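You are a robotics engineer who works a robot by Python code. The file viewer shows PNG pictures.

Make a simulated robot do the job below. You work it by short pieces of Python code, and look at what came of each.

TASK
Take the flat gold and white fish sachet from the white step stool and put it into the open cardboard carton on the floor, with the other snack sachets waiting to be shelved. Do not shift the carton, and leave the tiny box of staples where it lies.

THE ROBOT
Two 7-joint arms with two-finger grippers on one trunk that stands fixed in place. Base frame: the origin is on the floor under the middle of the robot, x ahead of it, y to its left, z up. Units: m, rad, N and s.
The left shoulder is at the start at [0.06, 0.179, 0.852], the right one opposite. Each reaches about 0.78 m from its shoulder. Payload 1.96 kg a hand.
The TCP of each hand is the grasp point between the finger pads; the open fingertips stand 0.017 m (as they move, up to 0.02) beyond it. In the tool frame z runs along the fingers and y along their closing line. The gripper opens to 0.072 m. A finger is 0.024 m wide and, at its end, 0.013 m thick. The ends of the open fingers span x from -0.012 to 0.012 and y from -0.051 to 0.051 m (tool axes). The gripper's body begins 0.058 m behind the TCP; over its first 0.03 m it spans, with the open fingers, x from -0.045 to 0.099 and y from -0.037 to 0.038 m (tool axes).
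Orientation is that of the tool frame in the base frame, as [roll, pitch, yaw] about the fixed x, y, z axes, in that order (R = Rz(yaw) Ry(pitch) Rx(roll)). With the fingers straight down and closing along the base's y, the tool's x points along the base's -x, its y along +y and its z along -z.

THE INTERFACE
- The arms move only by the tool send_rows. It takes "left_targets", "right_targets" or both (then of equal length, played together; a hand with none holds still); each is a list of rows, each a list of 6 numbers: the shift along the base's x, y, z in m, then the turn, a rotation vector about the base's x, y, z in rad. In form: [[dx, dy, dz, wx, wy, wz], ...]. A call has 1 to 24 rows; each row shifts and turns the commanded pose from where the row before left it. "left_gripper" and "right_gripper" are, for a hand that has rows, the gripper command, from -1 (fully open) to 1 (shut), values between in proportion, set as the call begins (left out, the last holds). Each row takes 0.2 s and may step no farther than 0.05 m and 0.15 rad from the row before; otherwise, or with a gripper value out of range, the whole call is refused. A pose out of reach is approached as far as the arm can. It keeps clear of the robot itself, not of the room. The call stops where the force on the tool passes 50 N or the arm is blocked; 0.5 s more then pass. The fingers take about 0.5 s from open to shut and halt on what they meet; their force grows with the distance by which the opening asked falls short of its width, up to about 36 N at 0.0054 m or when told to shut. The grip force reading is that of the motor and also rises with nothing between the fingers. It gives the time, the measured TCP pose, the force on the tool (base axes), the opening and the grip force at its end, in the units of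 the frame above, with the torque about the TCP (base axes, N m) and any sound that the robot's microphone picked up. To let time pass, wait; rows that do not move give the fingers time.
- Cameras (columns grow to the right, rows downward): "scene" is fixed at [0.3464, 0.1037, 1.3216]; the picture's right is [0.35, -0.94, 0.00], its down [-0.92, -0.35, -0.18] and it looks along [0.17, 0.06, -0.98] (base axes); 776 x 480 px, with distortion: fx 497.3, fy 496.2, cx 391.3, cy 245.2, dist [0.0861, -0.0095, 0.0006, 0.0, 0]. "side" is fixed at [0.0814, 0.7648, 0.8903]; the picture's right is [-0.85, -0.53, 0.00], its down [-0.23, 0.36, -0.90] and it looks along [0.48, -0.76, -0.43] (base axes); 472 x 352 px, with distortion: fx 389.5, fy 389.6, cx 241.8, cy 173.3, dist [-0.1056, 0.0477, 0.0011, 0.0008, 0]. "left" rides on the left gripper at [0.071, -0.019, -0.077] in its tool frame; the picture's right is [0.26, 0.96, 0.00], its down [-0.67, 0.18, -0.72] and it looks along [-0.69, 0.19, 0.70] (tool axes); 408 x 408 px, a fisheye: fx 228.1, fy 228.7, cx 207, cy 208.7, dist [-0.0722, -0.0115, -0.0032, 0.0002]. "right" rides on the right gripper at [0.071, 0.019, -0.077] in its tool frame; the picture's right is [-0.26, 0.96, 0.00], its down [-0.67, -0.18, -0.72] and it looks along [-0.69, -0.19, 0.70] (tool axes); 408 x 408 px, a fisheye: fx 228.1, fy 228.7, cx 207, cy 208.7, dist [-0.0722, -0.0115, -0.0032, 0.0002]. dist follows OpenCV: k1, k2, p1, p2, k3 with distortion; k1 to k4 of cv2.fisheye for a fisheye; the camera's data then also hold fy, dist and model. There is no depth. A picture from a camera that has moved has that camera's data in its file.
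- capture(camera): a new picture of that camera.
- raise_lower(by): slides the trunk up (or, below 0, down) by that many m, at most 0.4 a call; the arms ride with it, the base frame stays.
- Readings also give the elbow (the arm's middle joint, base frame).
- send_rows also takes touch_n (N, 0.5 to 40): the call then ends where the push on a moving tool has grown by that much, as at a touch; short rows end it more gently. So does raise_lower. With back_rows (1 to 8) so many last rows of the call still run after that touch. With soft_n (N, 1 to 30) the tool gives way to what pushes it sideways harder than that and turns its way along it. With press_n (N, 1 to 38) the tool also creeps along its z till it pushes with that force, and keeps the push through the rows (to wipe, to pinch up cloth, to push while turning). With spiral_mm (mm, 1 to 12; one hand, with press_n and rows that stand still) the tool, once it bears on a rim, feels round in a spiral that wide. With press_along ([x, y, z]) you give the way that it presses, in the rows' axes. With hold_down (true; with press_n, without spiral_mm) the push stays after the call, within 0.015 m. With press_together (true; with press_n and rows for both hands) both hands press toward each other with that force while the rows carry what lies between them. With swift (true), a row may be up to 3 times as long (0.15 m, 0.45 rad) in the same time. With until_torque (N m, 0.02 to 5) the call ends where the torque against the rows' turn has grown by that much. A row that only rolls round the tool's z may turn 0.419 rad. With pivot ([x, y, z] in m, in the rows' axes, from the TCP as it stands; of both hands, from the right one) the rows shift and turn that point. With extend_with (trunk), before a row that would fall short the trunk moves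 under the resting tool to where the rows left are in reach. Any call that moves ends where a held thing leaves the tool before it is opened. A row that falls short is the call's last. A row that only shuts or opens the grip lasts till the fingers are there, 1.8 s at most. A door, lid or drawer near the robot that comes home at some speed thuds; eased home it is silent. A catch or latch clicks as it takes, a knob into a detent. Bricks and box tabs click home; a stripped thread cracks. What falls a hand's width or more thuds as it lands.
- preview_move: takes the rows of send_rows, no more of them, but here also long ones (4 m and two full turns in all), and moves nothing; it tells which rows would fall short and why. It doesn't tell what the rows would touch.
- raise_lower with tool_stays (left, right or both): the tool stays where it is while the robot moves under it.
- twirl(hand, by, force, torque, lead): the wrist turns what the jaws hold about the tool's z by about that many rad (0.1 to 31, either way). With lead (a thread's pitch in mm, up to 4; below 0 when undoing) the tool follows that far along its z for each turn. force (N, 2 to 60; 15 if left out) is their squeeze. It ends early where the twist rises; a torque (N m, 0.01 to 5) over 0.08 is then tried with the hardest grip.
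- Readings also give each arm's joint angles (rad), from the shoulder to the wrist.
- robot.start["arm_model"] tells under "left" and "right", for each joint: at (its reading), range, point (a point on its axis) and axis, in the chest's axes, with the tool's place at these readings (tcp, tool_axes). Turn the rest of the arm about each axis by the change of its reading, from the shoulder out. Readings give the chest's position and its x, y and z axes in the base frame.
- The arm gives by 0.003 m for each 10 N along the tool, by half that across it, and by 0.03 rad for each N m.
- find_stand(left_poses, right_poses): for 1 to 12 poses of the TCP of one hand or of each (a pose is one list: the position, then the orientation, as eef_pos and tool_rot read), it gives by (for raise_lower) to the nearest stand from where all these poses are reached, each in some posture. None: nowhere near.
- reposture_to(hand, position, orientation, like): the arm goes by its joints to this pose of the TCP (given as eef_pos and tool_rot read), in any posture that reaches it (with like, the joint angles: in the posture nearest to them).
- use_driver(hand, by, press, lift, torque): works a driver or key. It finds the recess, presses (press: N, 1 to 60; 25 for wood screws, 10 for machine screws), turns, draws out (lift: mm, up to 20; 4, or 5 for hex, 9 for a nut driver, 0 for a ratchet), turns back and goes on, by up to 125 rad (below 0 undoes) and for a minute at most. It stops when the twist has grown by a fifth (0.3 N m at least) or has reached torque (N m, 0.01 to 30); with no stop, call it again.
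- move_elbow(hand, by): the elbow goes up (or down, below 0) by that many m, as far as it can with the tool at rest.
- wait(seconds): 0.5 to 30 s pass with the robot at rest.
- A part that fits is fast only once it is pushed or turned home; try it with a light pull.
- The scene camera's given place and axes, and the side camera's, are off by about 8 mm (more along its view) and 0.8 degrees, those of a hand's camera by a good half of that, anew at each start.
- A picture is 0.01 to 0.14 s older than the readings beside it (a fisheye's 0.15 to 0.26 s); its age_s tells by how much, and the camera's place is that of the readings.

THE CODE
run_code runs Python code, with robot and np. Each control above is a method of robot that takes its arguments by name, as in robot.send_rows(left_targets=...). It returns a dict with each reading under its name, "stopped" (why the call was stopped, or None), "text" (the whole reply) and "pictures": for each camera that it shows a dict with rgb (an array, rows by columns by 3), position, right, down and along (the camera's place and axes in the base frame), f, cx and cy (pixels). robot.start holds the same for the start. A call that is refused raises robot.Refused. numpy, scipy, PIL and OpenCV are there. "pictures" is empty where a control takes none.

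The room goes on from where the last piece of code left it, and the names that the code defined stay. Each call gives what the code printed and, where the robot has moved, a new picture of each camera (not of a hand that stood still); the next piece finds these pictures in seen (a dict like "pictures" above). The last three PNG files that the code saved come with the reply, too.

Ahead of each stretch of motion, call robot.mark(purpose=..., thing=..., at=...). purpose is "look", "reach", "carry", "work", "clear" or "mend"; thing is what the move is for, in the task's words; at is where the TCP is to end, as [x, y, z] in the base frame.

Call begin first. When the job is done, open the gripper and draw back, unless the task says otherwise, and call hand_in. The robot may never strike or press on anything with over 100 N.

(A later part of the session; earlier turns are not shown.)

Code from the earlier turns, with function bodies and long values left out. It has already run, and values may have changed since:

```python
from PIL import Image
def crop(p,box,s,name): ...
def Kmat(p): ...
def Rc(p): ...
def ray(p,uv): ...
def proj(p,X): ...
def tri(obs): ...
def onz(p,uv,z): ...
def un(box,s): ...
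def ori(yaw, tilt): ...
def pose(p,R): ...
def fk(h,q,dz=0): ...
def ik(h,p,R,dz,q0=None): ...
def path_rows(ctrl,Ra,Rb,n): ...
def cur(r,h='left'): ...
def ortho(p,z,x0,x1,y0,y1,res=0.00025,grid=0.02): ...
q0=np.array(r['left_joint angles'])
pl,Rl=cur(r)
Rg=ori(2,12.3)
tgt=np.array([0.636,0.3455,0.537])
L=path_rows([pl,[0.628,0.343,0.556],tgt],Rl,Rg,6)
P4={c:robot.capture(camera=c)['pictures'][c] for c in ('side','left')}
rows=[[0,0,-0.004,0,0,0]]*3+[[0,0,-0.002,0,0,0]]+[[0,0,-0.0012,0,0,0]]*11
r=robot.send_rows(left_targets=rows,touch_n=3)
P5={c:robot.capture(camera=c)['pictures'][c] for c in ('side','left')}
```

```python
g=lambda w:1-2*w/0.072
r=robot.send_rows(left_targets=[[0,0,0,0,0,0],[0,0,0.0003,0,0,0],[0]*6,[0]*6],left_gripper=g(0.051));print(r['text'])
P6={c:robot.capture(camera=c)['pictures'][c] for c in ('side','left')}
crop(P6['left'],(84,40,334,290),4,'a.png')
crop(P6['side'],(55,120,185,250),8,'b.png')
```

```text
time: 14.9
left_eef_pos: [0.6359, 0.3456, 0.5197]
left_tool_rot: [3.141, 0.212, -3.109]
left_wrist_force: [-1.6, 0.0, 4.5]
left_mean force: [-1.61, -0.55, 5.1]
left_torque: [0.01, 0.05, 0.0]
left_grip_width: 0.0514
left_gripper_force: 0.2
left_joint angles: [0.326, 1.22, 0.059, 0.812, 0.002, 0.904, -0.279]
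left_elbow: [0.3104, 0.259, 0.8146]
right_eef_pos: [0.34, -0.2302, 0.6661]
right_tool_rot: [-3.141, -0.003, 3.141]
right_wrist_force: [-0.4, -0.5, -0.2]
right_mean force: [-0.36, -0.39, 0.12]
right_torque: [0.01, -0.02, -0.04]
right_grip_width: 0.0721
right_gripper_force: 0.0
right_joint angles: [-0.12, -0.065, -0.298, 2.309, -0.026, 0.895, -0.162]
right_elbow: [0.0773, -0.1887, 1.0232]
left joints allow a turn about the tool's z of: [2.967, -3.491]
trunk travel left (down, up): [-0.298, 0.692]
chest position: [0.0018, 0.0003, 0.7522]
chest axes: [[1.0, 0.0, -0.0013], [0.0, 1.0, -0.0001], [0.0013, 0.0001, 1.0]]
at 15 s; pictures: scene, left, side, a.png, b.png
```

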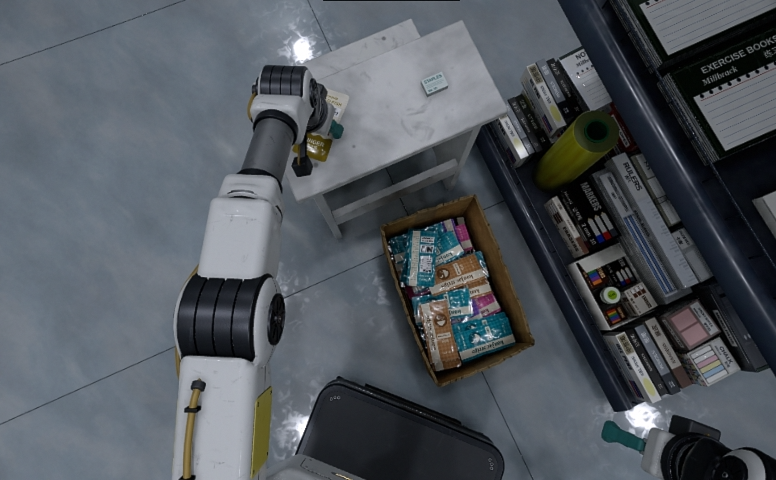

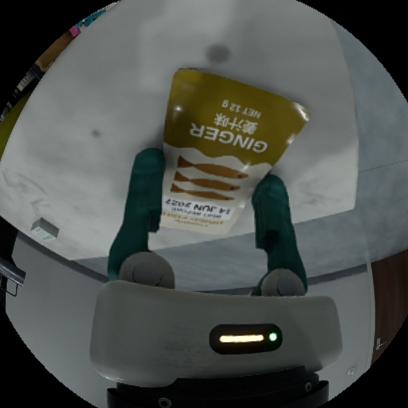

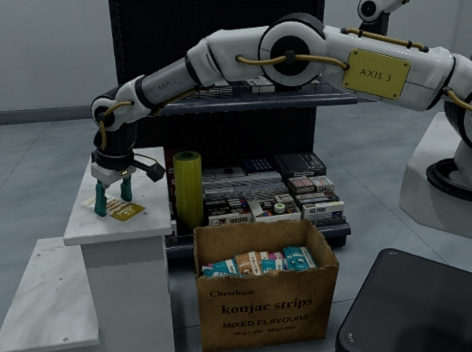

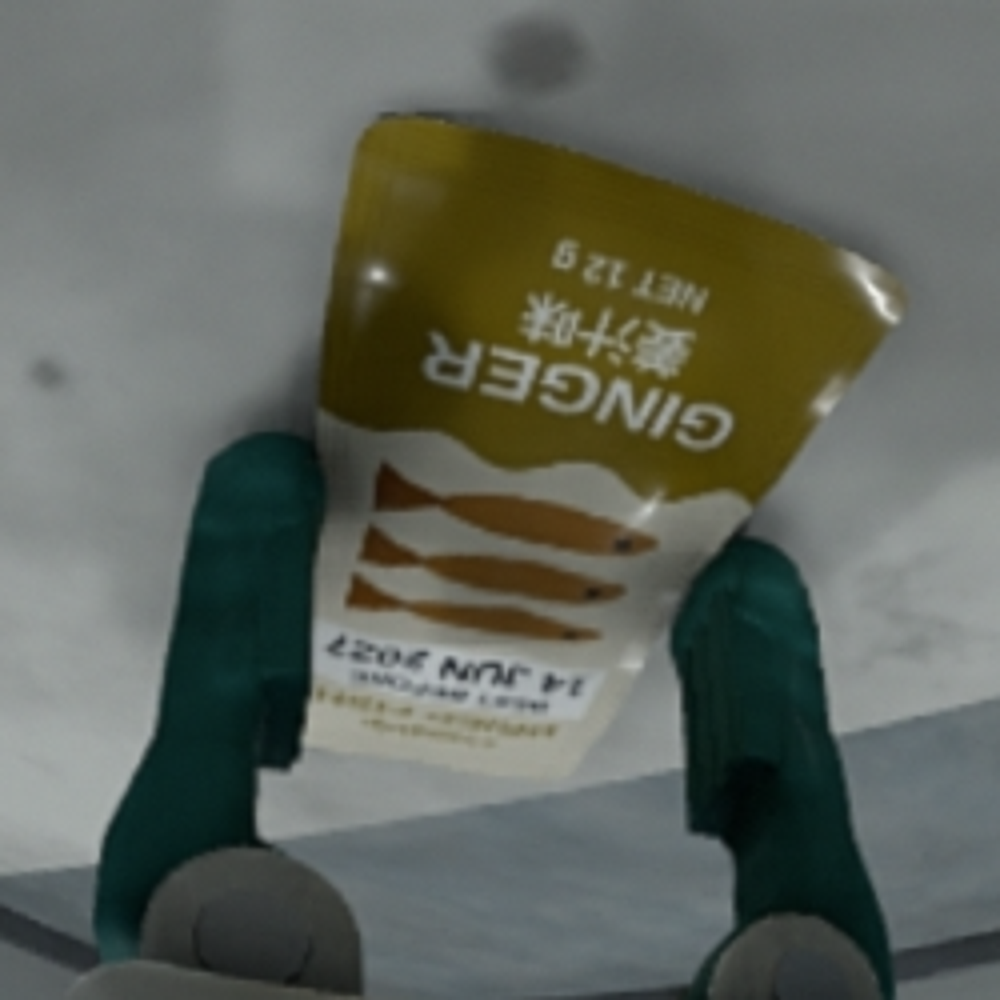

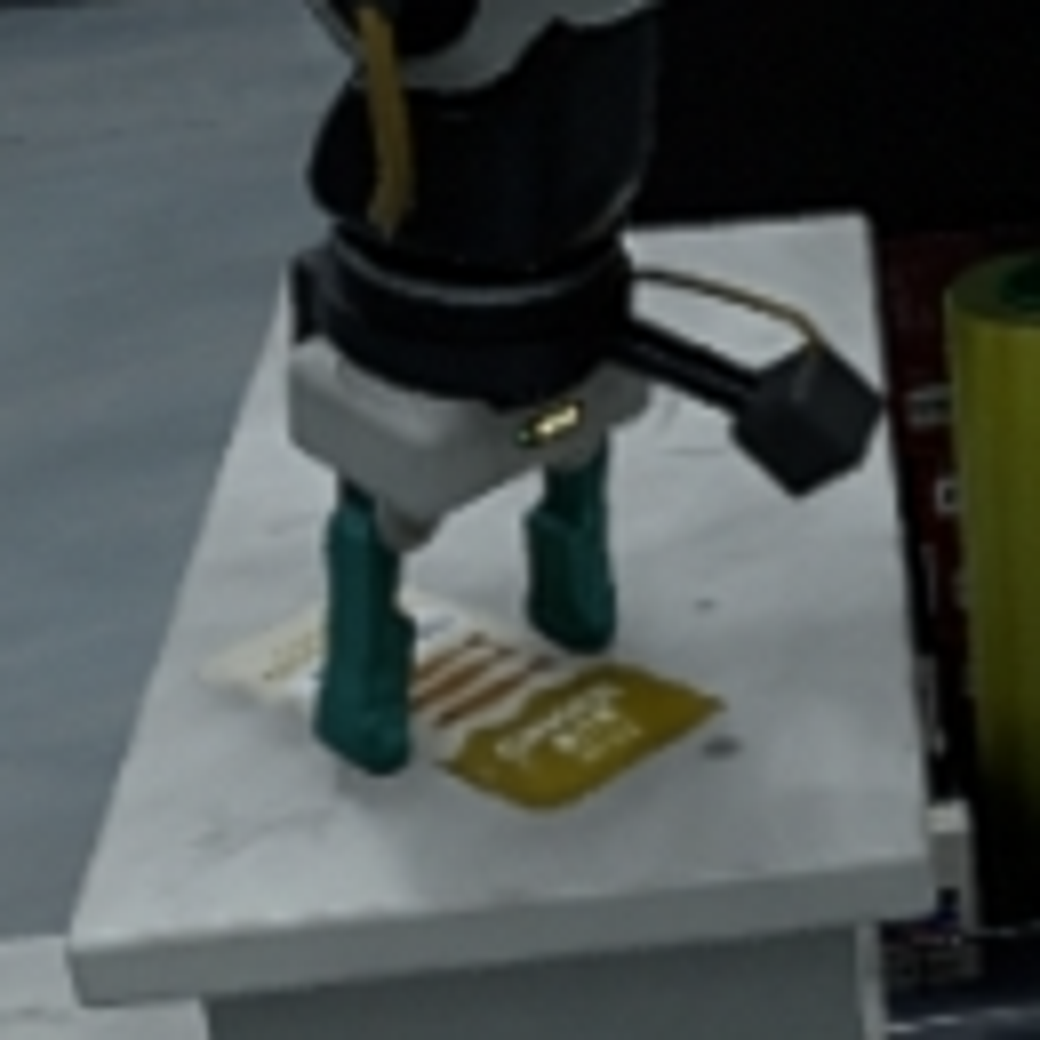

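```python
r=robot.send_rows(left_targets=[[0]*6,[0,0,0.0003,0,0,0]],left_gripper=g(0.042));print(r['text'])
P7={c:robot.capture(camera=c)['pictures'][c] for c in ('side','left')}
crop(P7['left'],(84,40,334,290),4,'a.png')
crop(P7['side'],(55,120,185,250),8,'b.png')
```

```text
time: 15.9
left_eef_pos: [0.6357, 0.3453, 0.5201]
left_tool_rot: [3.141, 0.212, -3.109]
left_wrist_force: [-0.1, 0.6, 6.2]
left_torque: [-0.04, 0.04, 0.0]
left_grip_width: 0.0414
left_gripper_force: 1.3
left_joint angles: [0.325, 1.216, 0.059, 0.815, 0.002, 0.904, -0.279]
left_elbow: [0.3139, 0.2599, 0.8139]
right_eef_pos: [0.34, -0.2303, 0.666]
right_tool_rot: [3.141, -0.003, 3.139]
right_wrist_force: [-0.1, 0.0, 0.1]
right_torque: [0.01, -0.04, 0.0]
right_grip_width: 0.0721
right_gripper_force: 0.1
right_joint angles: [-0.12, -0.065, -0.298, 2.309, -0.026, 0.895, -0.162]
right_elbow: [0.0773, -0.1887, 1.0232]
left joints allow a turn about the tool's z of: [2.967, -3.491]
trunk travel left (down, up): [-0.298, 0.692]
chest position: [0.0018, 0.0002, 0.7522]
chest axes: [[1.0, 0.0, -0.0013], [0.0, 1.0, 0.0], [0.0013, 0.0, 1.0]]
at 16 s; pictures: scene, left, side, a.png, b.png
```

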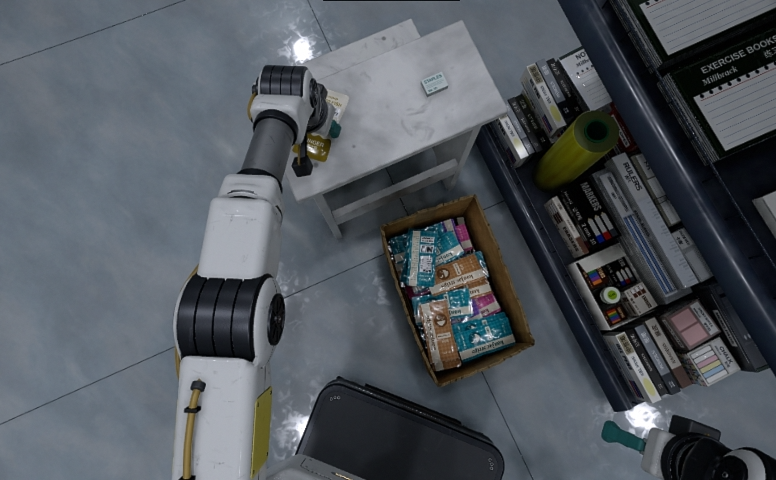

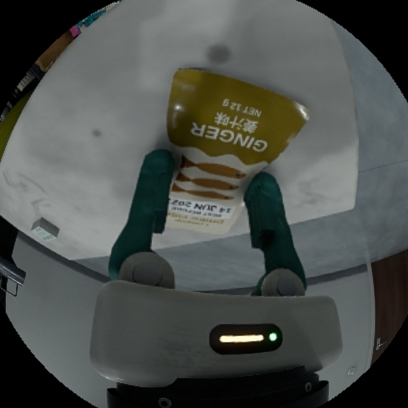

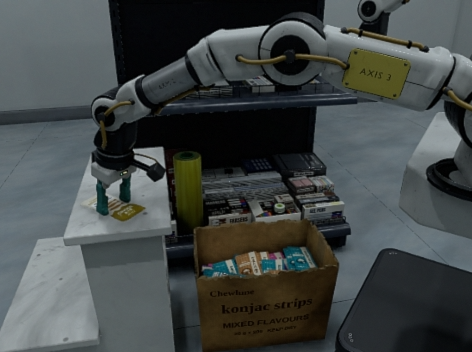

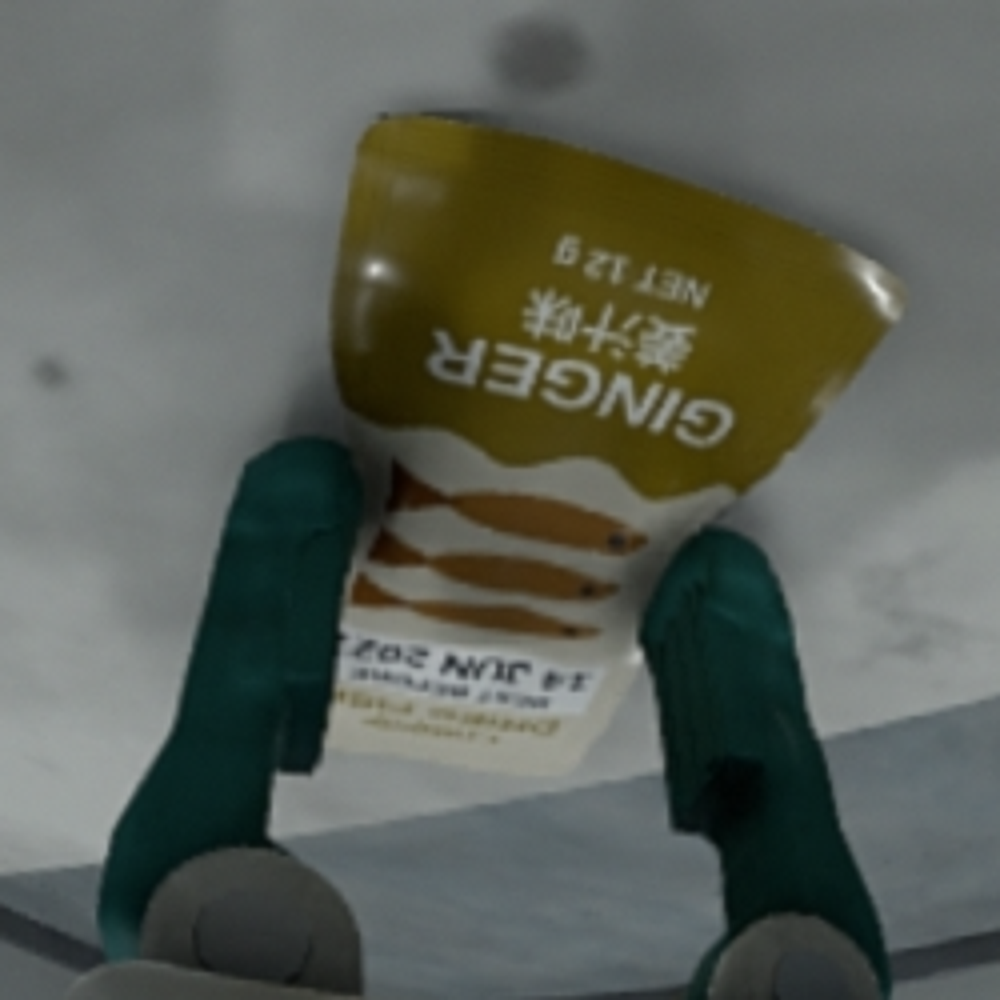

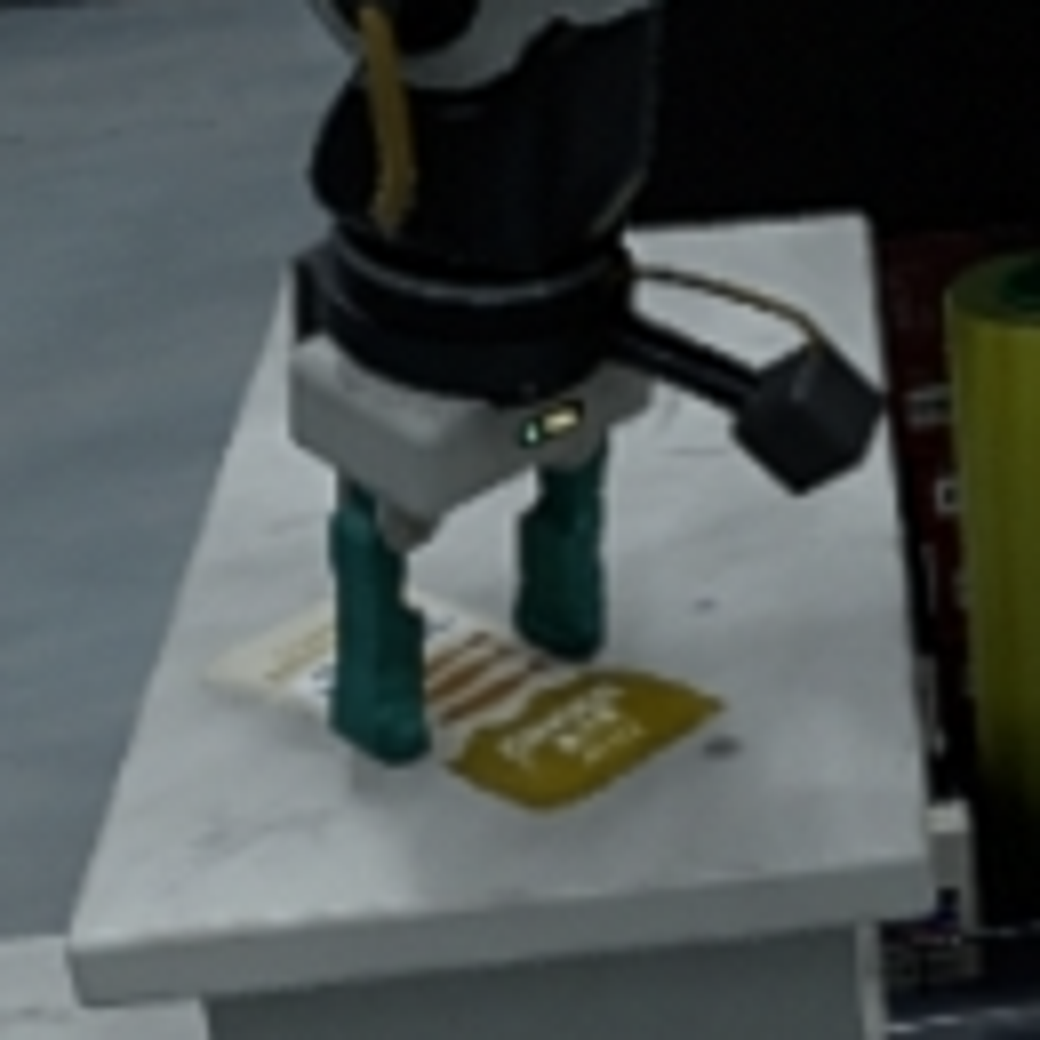

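```python
r=robot.send_rows(left_targets=[[0]*6,[0]*6],left_gripper=g(0.031));print(r['text'])
P8={c:robot.capture(camera=c)['pictures'][c] for c in ('side','left')}
crop(P8['left'],(84,40,334,290),4,'a.png')
crop(P8['side'],(55,120,185,250),8,'b.png')
```

```text
time: 17.1
left_eef_pos: [0.6357, 0.3458, 0.5201]
left_tool_rot: [3.139, 0.215, -3.108]
left_wrist_force: [-0.1, 0.3, 4.9]
left_mean force: [-0.25, -0.17, 5.22]
left_torque: [-0.02, -0.02, -0.03]
left_grip_width: 0.0299
left_gripper_force: 0.6
left_joint angles: [0.326, 1.216, 0.059, 0.817, 0.002, 0.901, -0.278]
left_elbow: [0.3139, 0.2599, 0.8139]
right_eef_pos: [0.3401, -0.2302, 0.666]
right_tool_rot: [-3.141, -0.003, 3.141]
right_wrist_force: [-0.7, 0.3, -0.9]
right_mean force: [0.11, -0.11, -0.29]
right_torque: [-0.01, -0.02, 0.01]
right_grip_width: 0.0721
right_gripper_force: 0.0
right_joint angles: [-0.12, -0.065, -0.298, 2.309, -0.026, 0.895, -0.162]
right_elbow: [0.0773, -0.1887, 1.0232]
left joints allow a turn about the tool's z of: [2.967, -3.491]
trunk travel left (down, up): [-0.298, 0.692]
chest position: [0.0019, 0.0003, 0.7522]
chest axes: [[1.0, 0.0, -0.0015], [0.0, 1.0, -0.0001], [0.0015, 0.0001, 1.0]]
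at 17 s; pictures: scene, left, side, a.png, b.png
```

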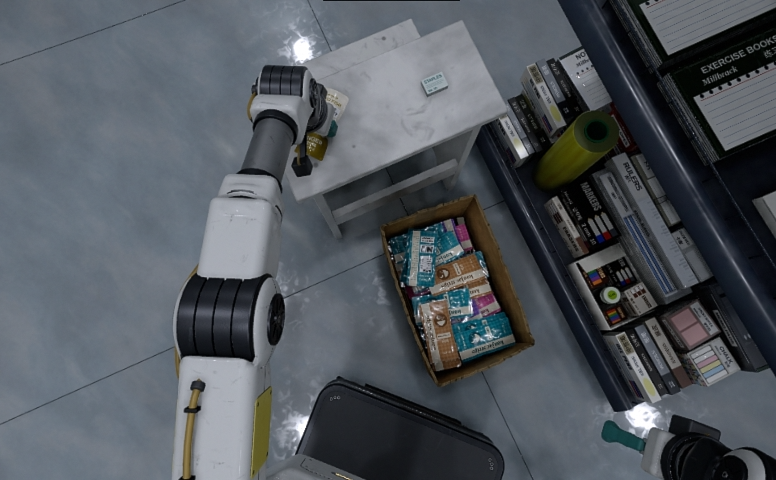

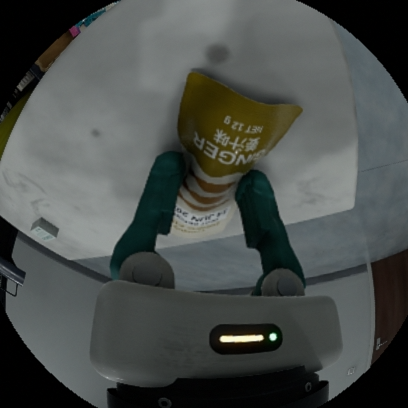

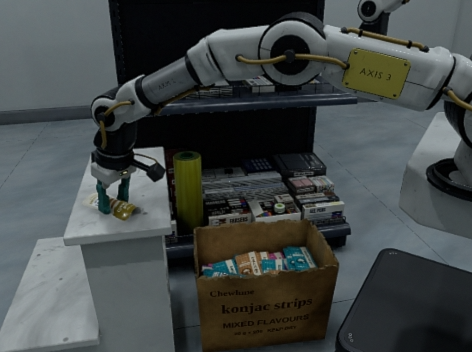

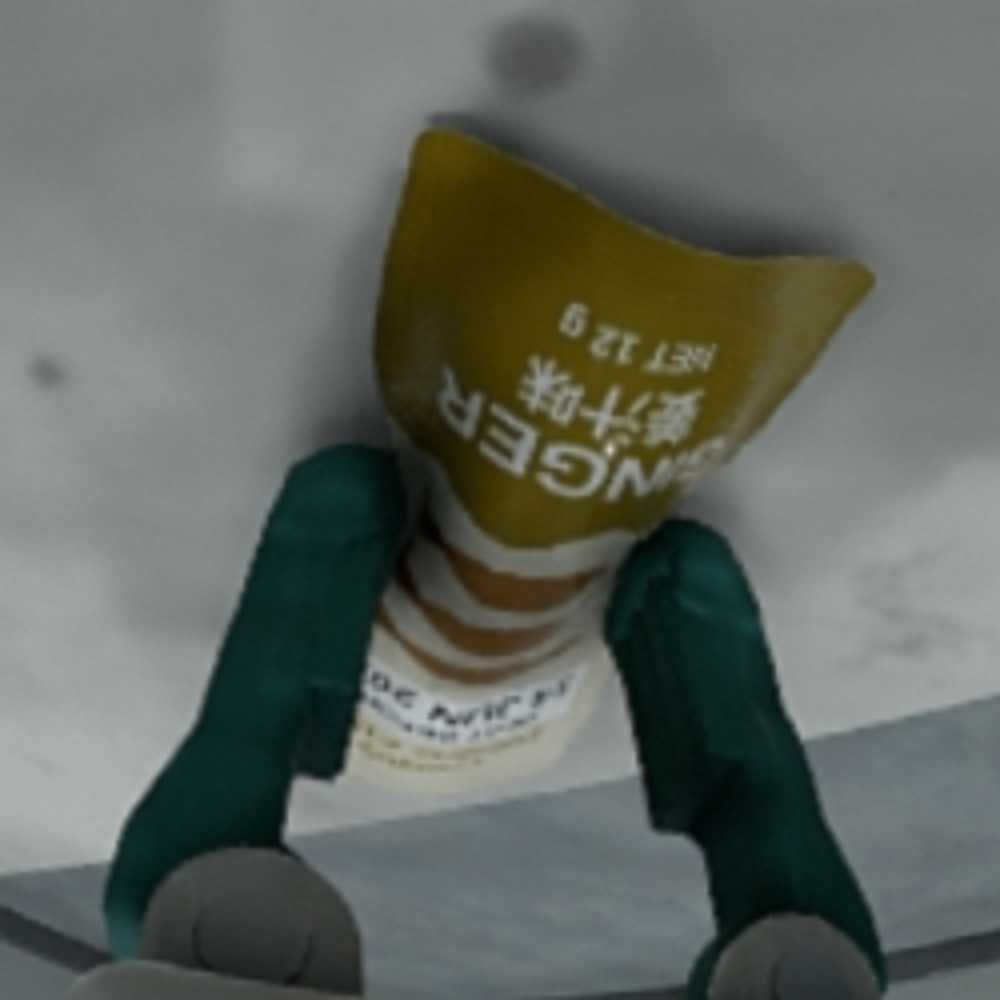

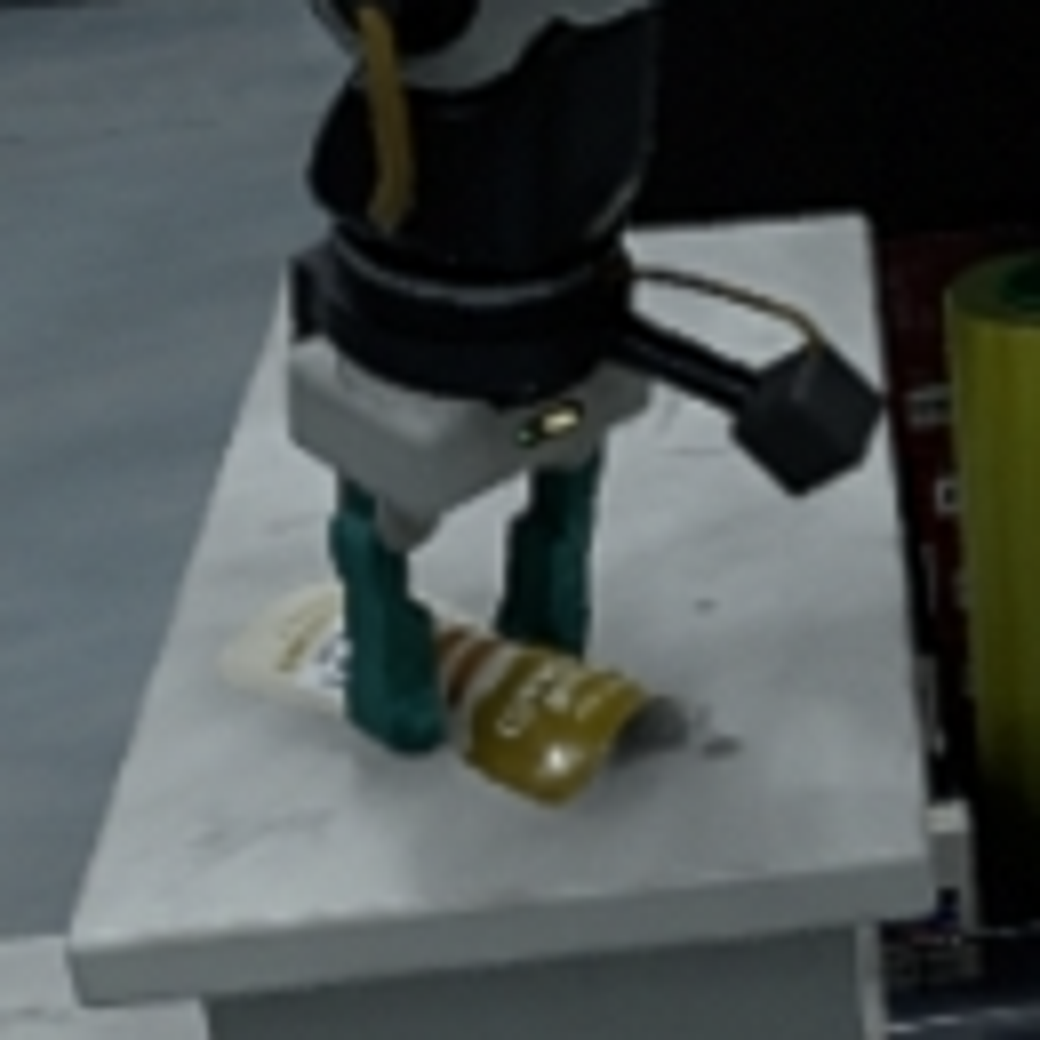

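```python
r=robot.send_rows(left_targets=[[0]*6,[0]*6],left_gripper=g(0.012));print(r['text'])
P9={c:robot.capture(camera=c)['pictures'][c] for c in ('side','left')}
crop(P9['left'],(84,40,334,290),4,'a.png')
crop(P9['side'],(55,120,185,250),8,'b.png')
```

```text
time: 18.3
left_eef_pos: [0.6368, 0.3453, 0.5194]
left_tool_rot: [3.141, 0.213, -3.108]
left_wrist_force: [-1.2, -0.2, 3.0]
left_mean force: [0.05, -0.26, 3.99]
left_torque: [-0.02, 0.01, 0.0]
left_grip_width: 0.0097
left_gripper_force: 0.1
left_joint angles: [0.325, 1.218, 0.059, 0.815, 0.002, 0.902, -0.278]
left_elbow: [0.3105, 0.2593, 0.8128]
right_eef_pos: [0.34, -0.2301, 0.6661]
right_tool_rot: [-3.141, -0.003, 3.141]
right_wrist_force: [-0.1, 0.5, -0.5]
right_mean force: [0.03, -0.22, -0.26]
right_torque: [-0.01, 0.03, -0.01]
right_grip_width: 0.0721
right_gripper_force: 0.0
right_joint angles: [-0.12, -0.065, -0.298, 2.309, -0.026, 0.895, -0.162]
right_elbow: [0.0773, -0.1887, 1.0232]
left joints allow a turn about the tool's z of: [2.967, -3.491]
trunk travel left (down, up): [-0.298, 0.692]
chest position: [0.0019, 0.0003, 0.7522]
chest axes: [[1.0, 0.0, -0.0015], [0.0, 1.0, -0.0002], [0.0015, 0.0002, 1.0]]
at 18 s; pictures: scene, left, side, a.png, b.png
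```

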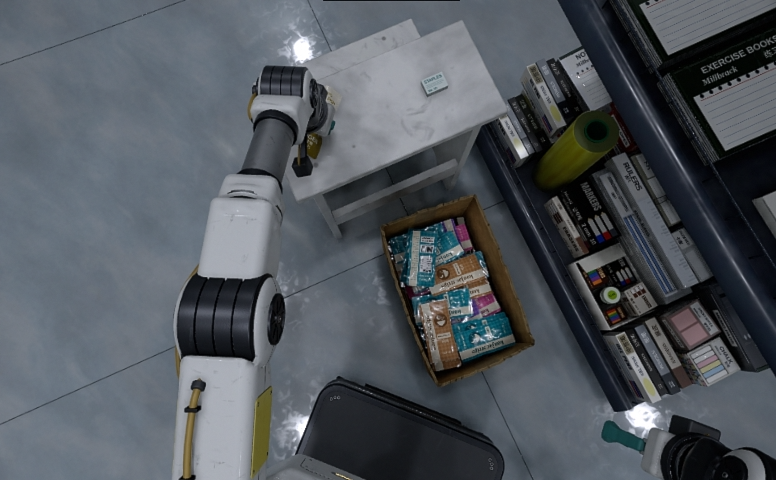

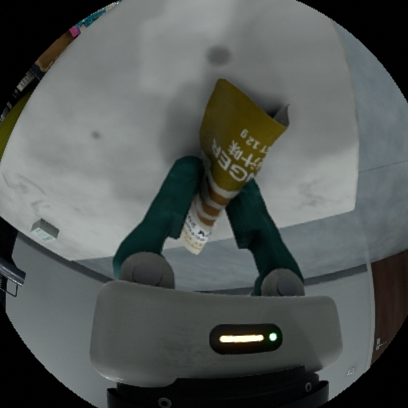

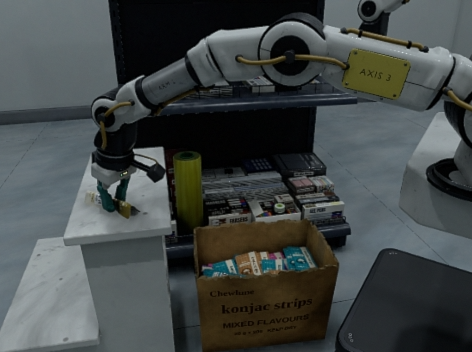

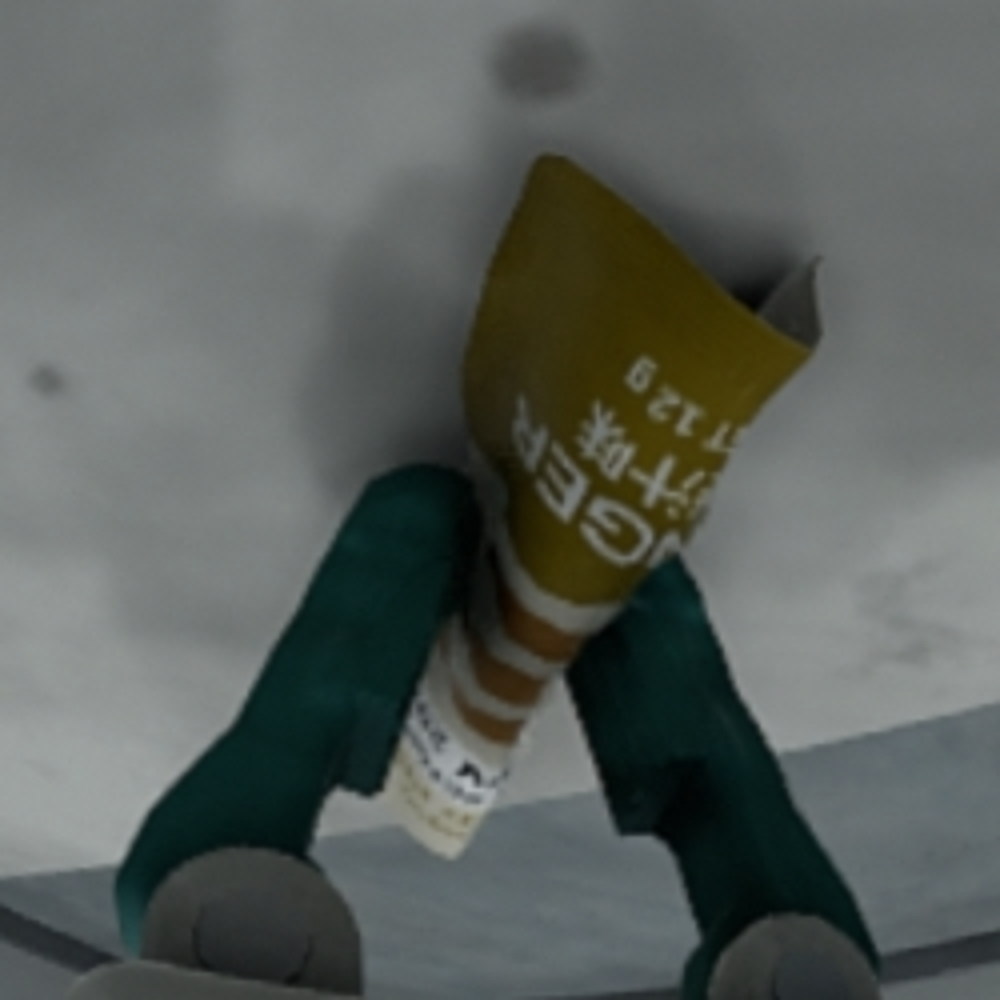

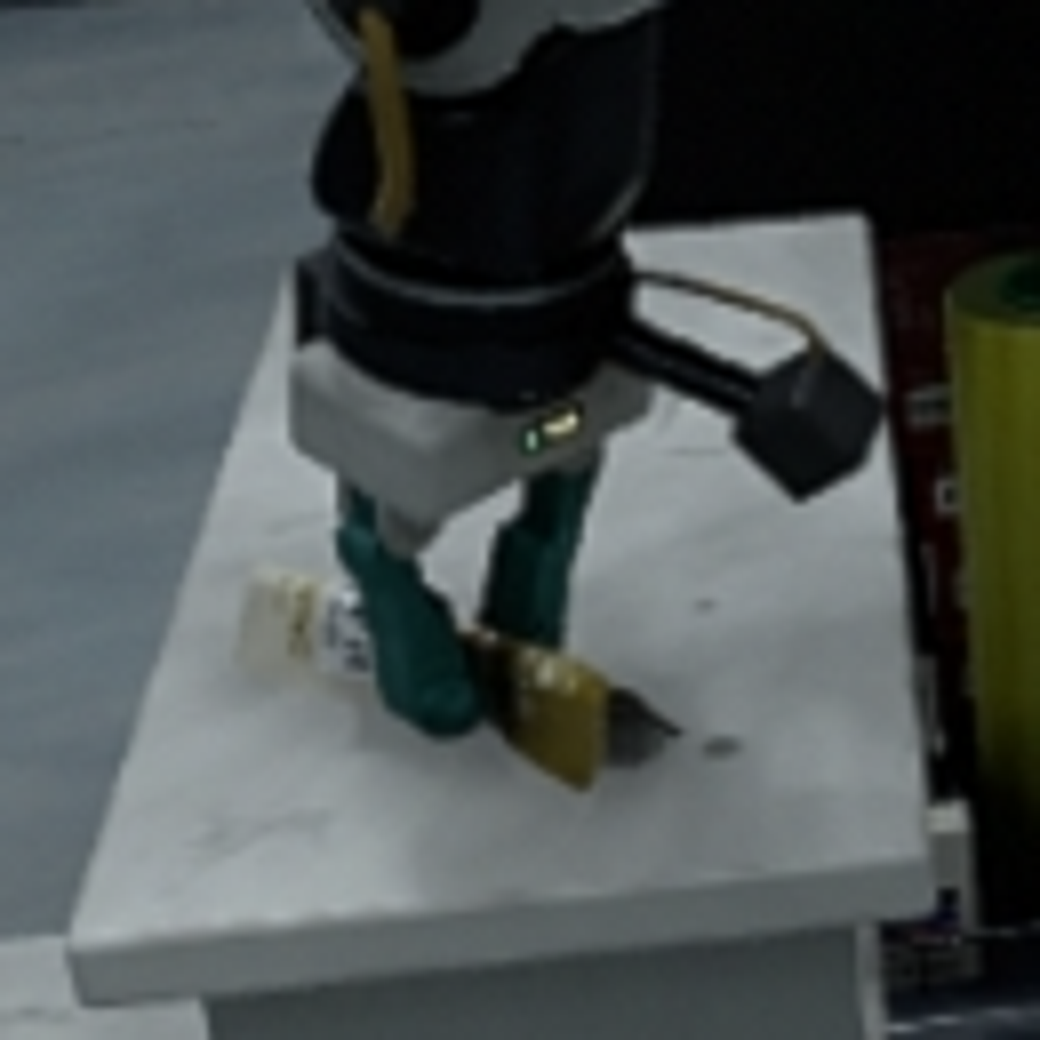

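```python
r=robot.send_rows(left_targets=[[0]*6],left_gripper=g(0.003));print(r['left_grip_width'],r['left_gripper_force'],r['left_wrist_force'],r['stopped'])
if r['left_gripper_force']>2:
    pl,Rl=cur(r)
    robot.mark(purpose='carry',thing='fish sachet',at=[0.495,0.015,0.225])
    L=path_rows([pl,pl+[0,0,0.025],pl+[-0.014,-0.008,0.045]],Rl,Rl,5)
    r=robot.send_rows(left_targets=L);print(r['text'])
P9={c:robot.capture(camera=c)['pictures'][c] for c in ('side','left')}
crop(P9['left'],(84,40,334,290),4,'a.png')
crop(P9['side'],(55,120,185,250),8,'b.png')
```

```text
0.0011 16.4 [0.5, -0.3, 1.1] None
time: 20.9
left_eef_pos: [0.6239, 0.3388, 0.5639]
left_tool_rot: [3.141, 0.211, -3.108]
left_wrist_force: [-0.7, -0.5, -0.3]
left_torque: [0.02, -0.01, 0.03]
left_grip_width: 0.0011
left_gripper_force: 16.6
left_joint angles: [0.325, 1.042, 0.059, 0.995, 0.003, 0.901, -0.267]
left_elbow: [0.2991, 0.2565, 0.8585]
right_eef_pos: [0.3403, -0.23, 0.666]
right_tool_rot: [-3.141, -0.003, 3.141]
right_wrist_force: [-0.2, -0.5, 0.2]
right_torque: [-0.02, 0.0, -0.02]
right_grip_width: 0.0721
right_gripper_force: 0.0
right_joint angles: [-0.12, -0.065, -0.298, 2.309, -0.026, 0.895, -0.162]
right_elbow: [0.0736, -0.187, 1.0243]
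left joints allow a turn about the tool's z of: [2.967, -3.491]
trunk travel left (down, up): [-0.298, 0.692]
chest position: [0.0023, 0.0005, 0.7522]
chest axes: [[1.0, 0.0, -0.002], [0.0, 1.0, -0.0004], [0.002, 0.0004, 1.0]]
at 21 s; pictures: scene, left, side, a.png, b.png
```

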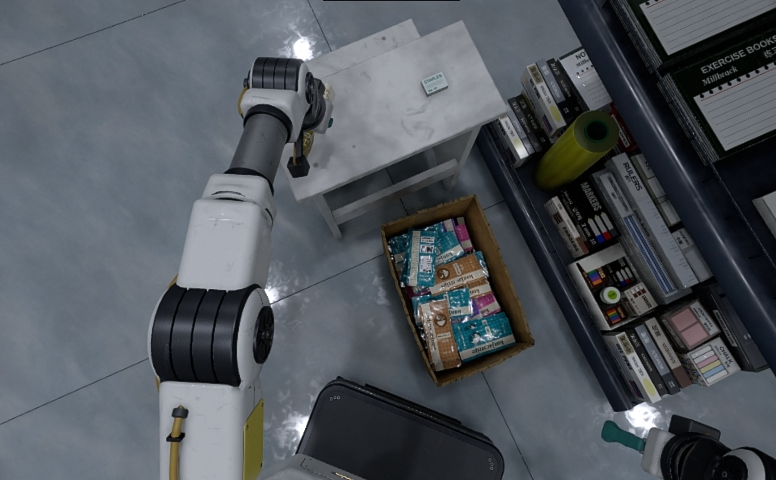

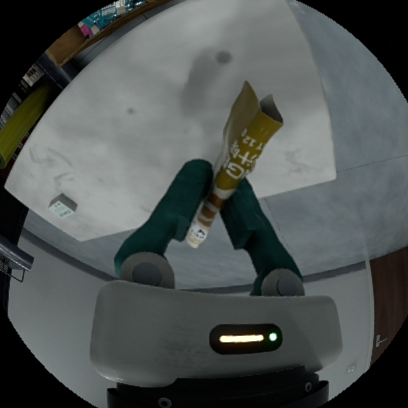

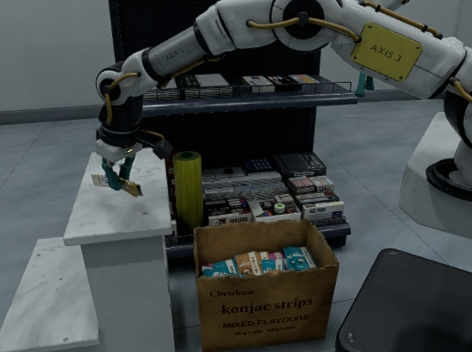

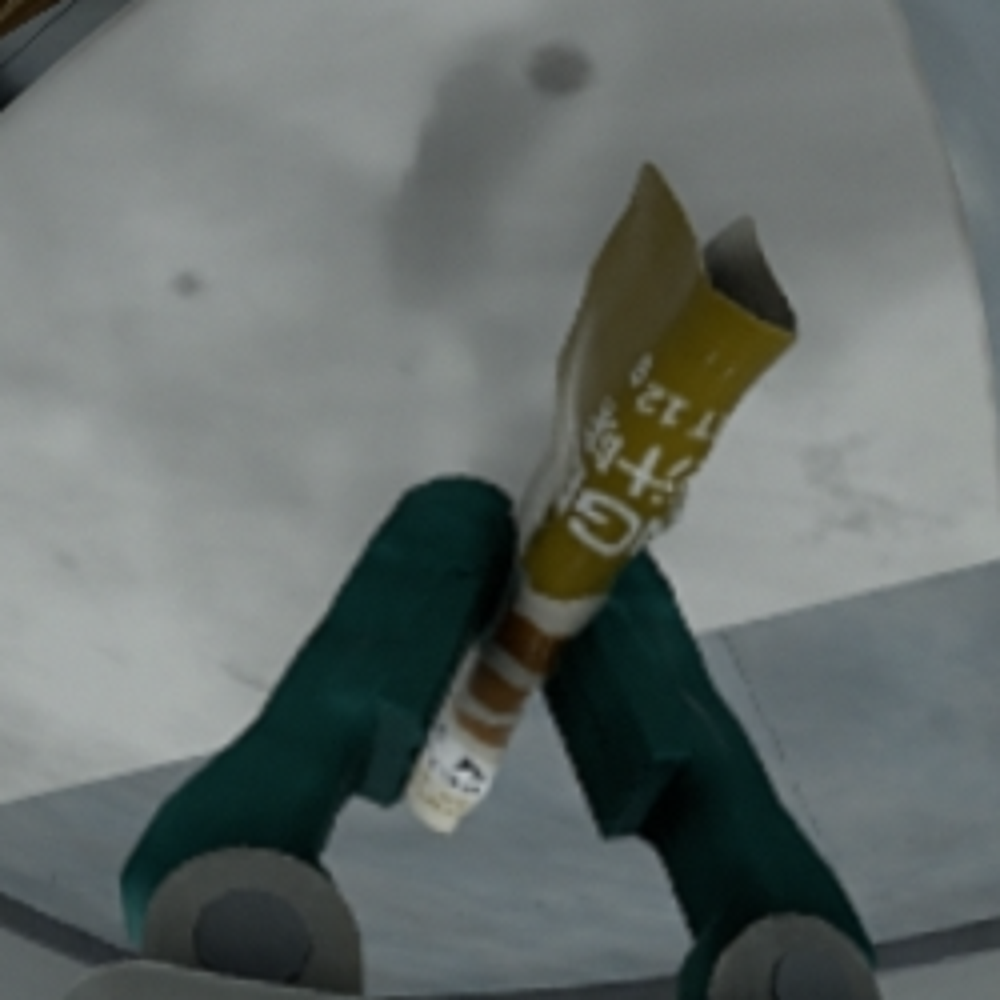

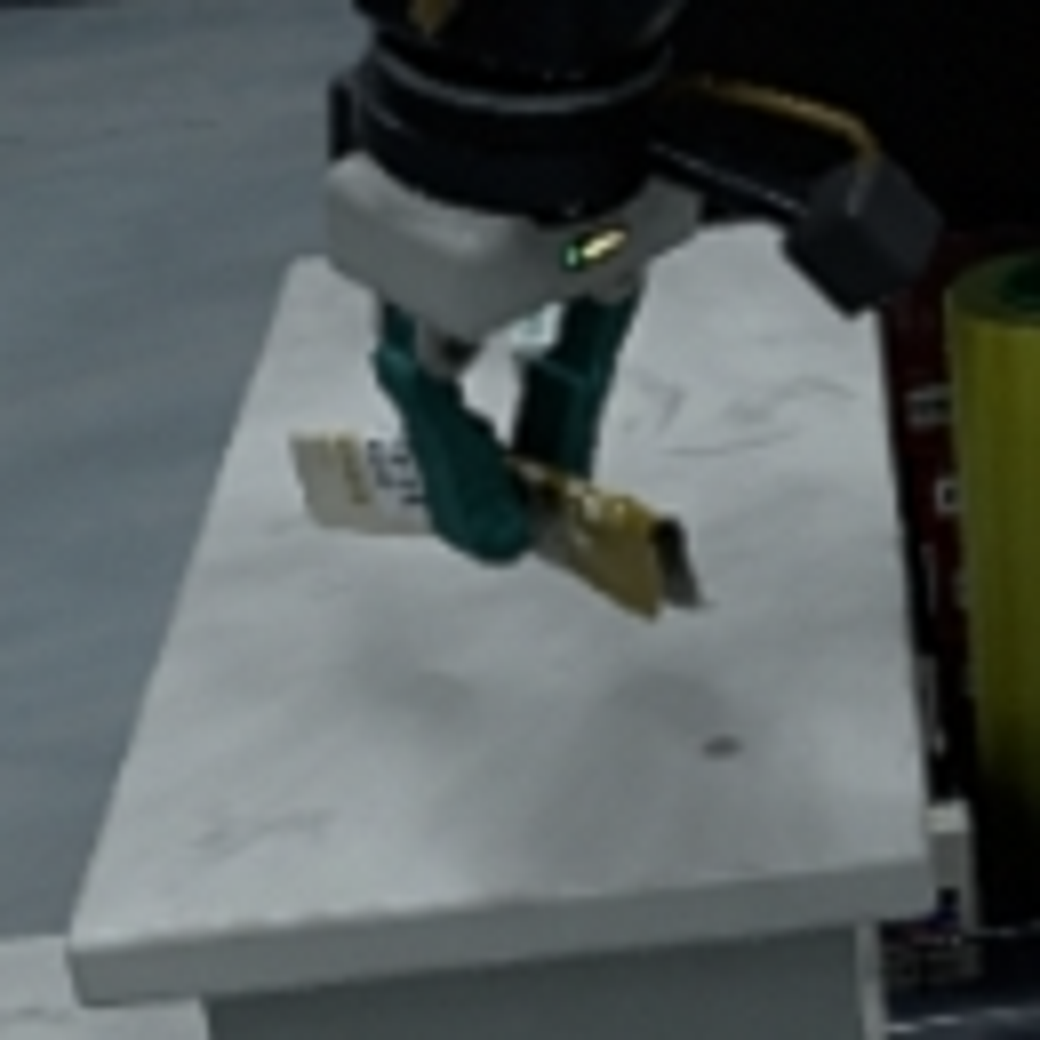

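```python
pl,Rl=cur(r)
Rp=ori(25,12)
tgt=np.array([0.492,0.012,0.275])
L=path_rows([pl,[0.53,0.16,0.605],[0.492,0.012,0.59],tgt],Rl,Rp,20)
pp=pl+np.cumsum(np.array(L)[:,:3],0)
edge=pp[:,0]*0.713+pp[:,1]*0.701-0.5928
print(np.c_[pp,edge], np.linalg.norm(np.array(L)[:,:3],axis=1).max())
pv=robot.preview_move(left_targets=L);print(pv['text'])
ok=all((pp[:,2]>0.54)|(edge<-0.09)) and 'every row' in pv['text']
if ok:
    r=robot.send_rows(left_targets=L);print(r['text'])
    P10={c:robot.capture(camera=c)['pictures'][c] for c in ('side','left','right','scene')}
    crop(P10['left'],(34,10,374,300),3,'a.png')
    crop(P10['side'],(170,170,370,332),6,'b.png')
```

```text
[[ 0.622  0.335  0.565  0.086]
 [ 0.617  0.325  0.567  0.075]
 [ 0.608  0.309  0.57   0.057]
 [ 0.598  0.287  0.574  0.035]
 [ 0.585  0.26   0.578  0.007]
 [ 0.571  0.23   0.58  -0.025]
 [ 0.557  0.195  0.58  -0.059]
 [ 0.542  0.159  0.574 -0.095]
 [ 0.528  0.122  0.561 -0.131]
 [ 0.516  0.089  0.538 -0.163]
 [ 0.507  0.062  0.507 -0.188]
 [ 0.501  0.043  0.471 -0.206]
 [ 0.497  0.03   0.433 -0.218]
 [ 0.495  0.022  0.397 -0.225]
 [ 0.493  0.017  0.363 -0.229]
 [ 0.493  0.014  0.334 -0.232]
 [ 0.492  0.013  0.309 -0.233]
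 [ 0.492  0.012  0.291 -0.233]
 [ 0.492  0.012  0.279 -0.234]
 [ 0.492  0.012  0.275 -0.234]] 0.04225186979116563
every row is in reach
time: 25.6
left_eef_pos: [0.4904, 0.0113, 0.2748]
left_tool_rot: [3.137, 0.216, -2.703]
left_wrist_force: [-0.4, -0.4, -0.9]
left_torque: [0.0, 0.02, 0.0]
left_grip_width: 0.0011
left_gripper_force: 16.0
left_joint angles: [-0.585, 1.545, -0.204, 1.175, 0.056, 0.311, 0.977]
left_elbow: [0.2887, 0.0351, 0.7259]
right_eef_pos: [0.3397, -0.2307, 0.6657]
right_tool_rot: [3.141, -0.003, 3.141]
right_wrist_force: [-0.2, 0.3, 0.6]
right_torque: [0.01, -0.01, -0.03]
right_grip_width: 0.0721
right_gripper_force: 0.1
right_joint angles: [-0.12, -0.065, -0.298, 2.309, -0.026, 0.895, -0.162]
right_elbow: [0.077, -0.1869, 1.0234]
left joints allow a turn about the tool's z of: [4.712, -2.618]
trunk travel left (down, up): [-0.298, 0.692]
chest position: [0.0024, -0.0003, 0.753]
chest axes: [[1.0, 0.0, -0.0017], [0.0, 1.0, 0.0008], [0.0017, -0.0008, 1.0]]
at 27 s; pictures: scene, left, side, a.png, b.png
```

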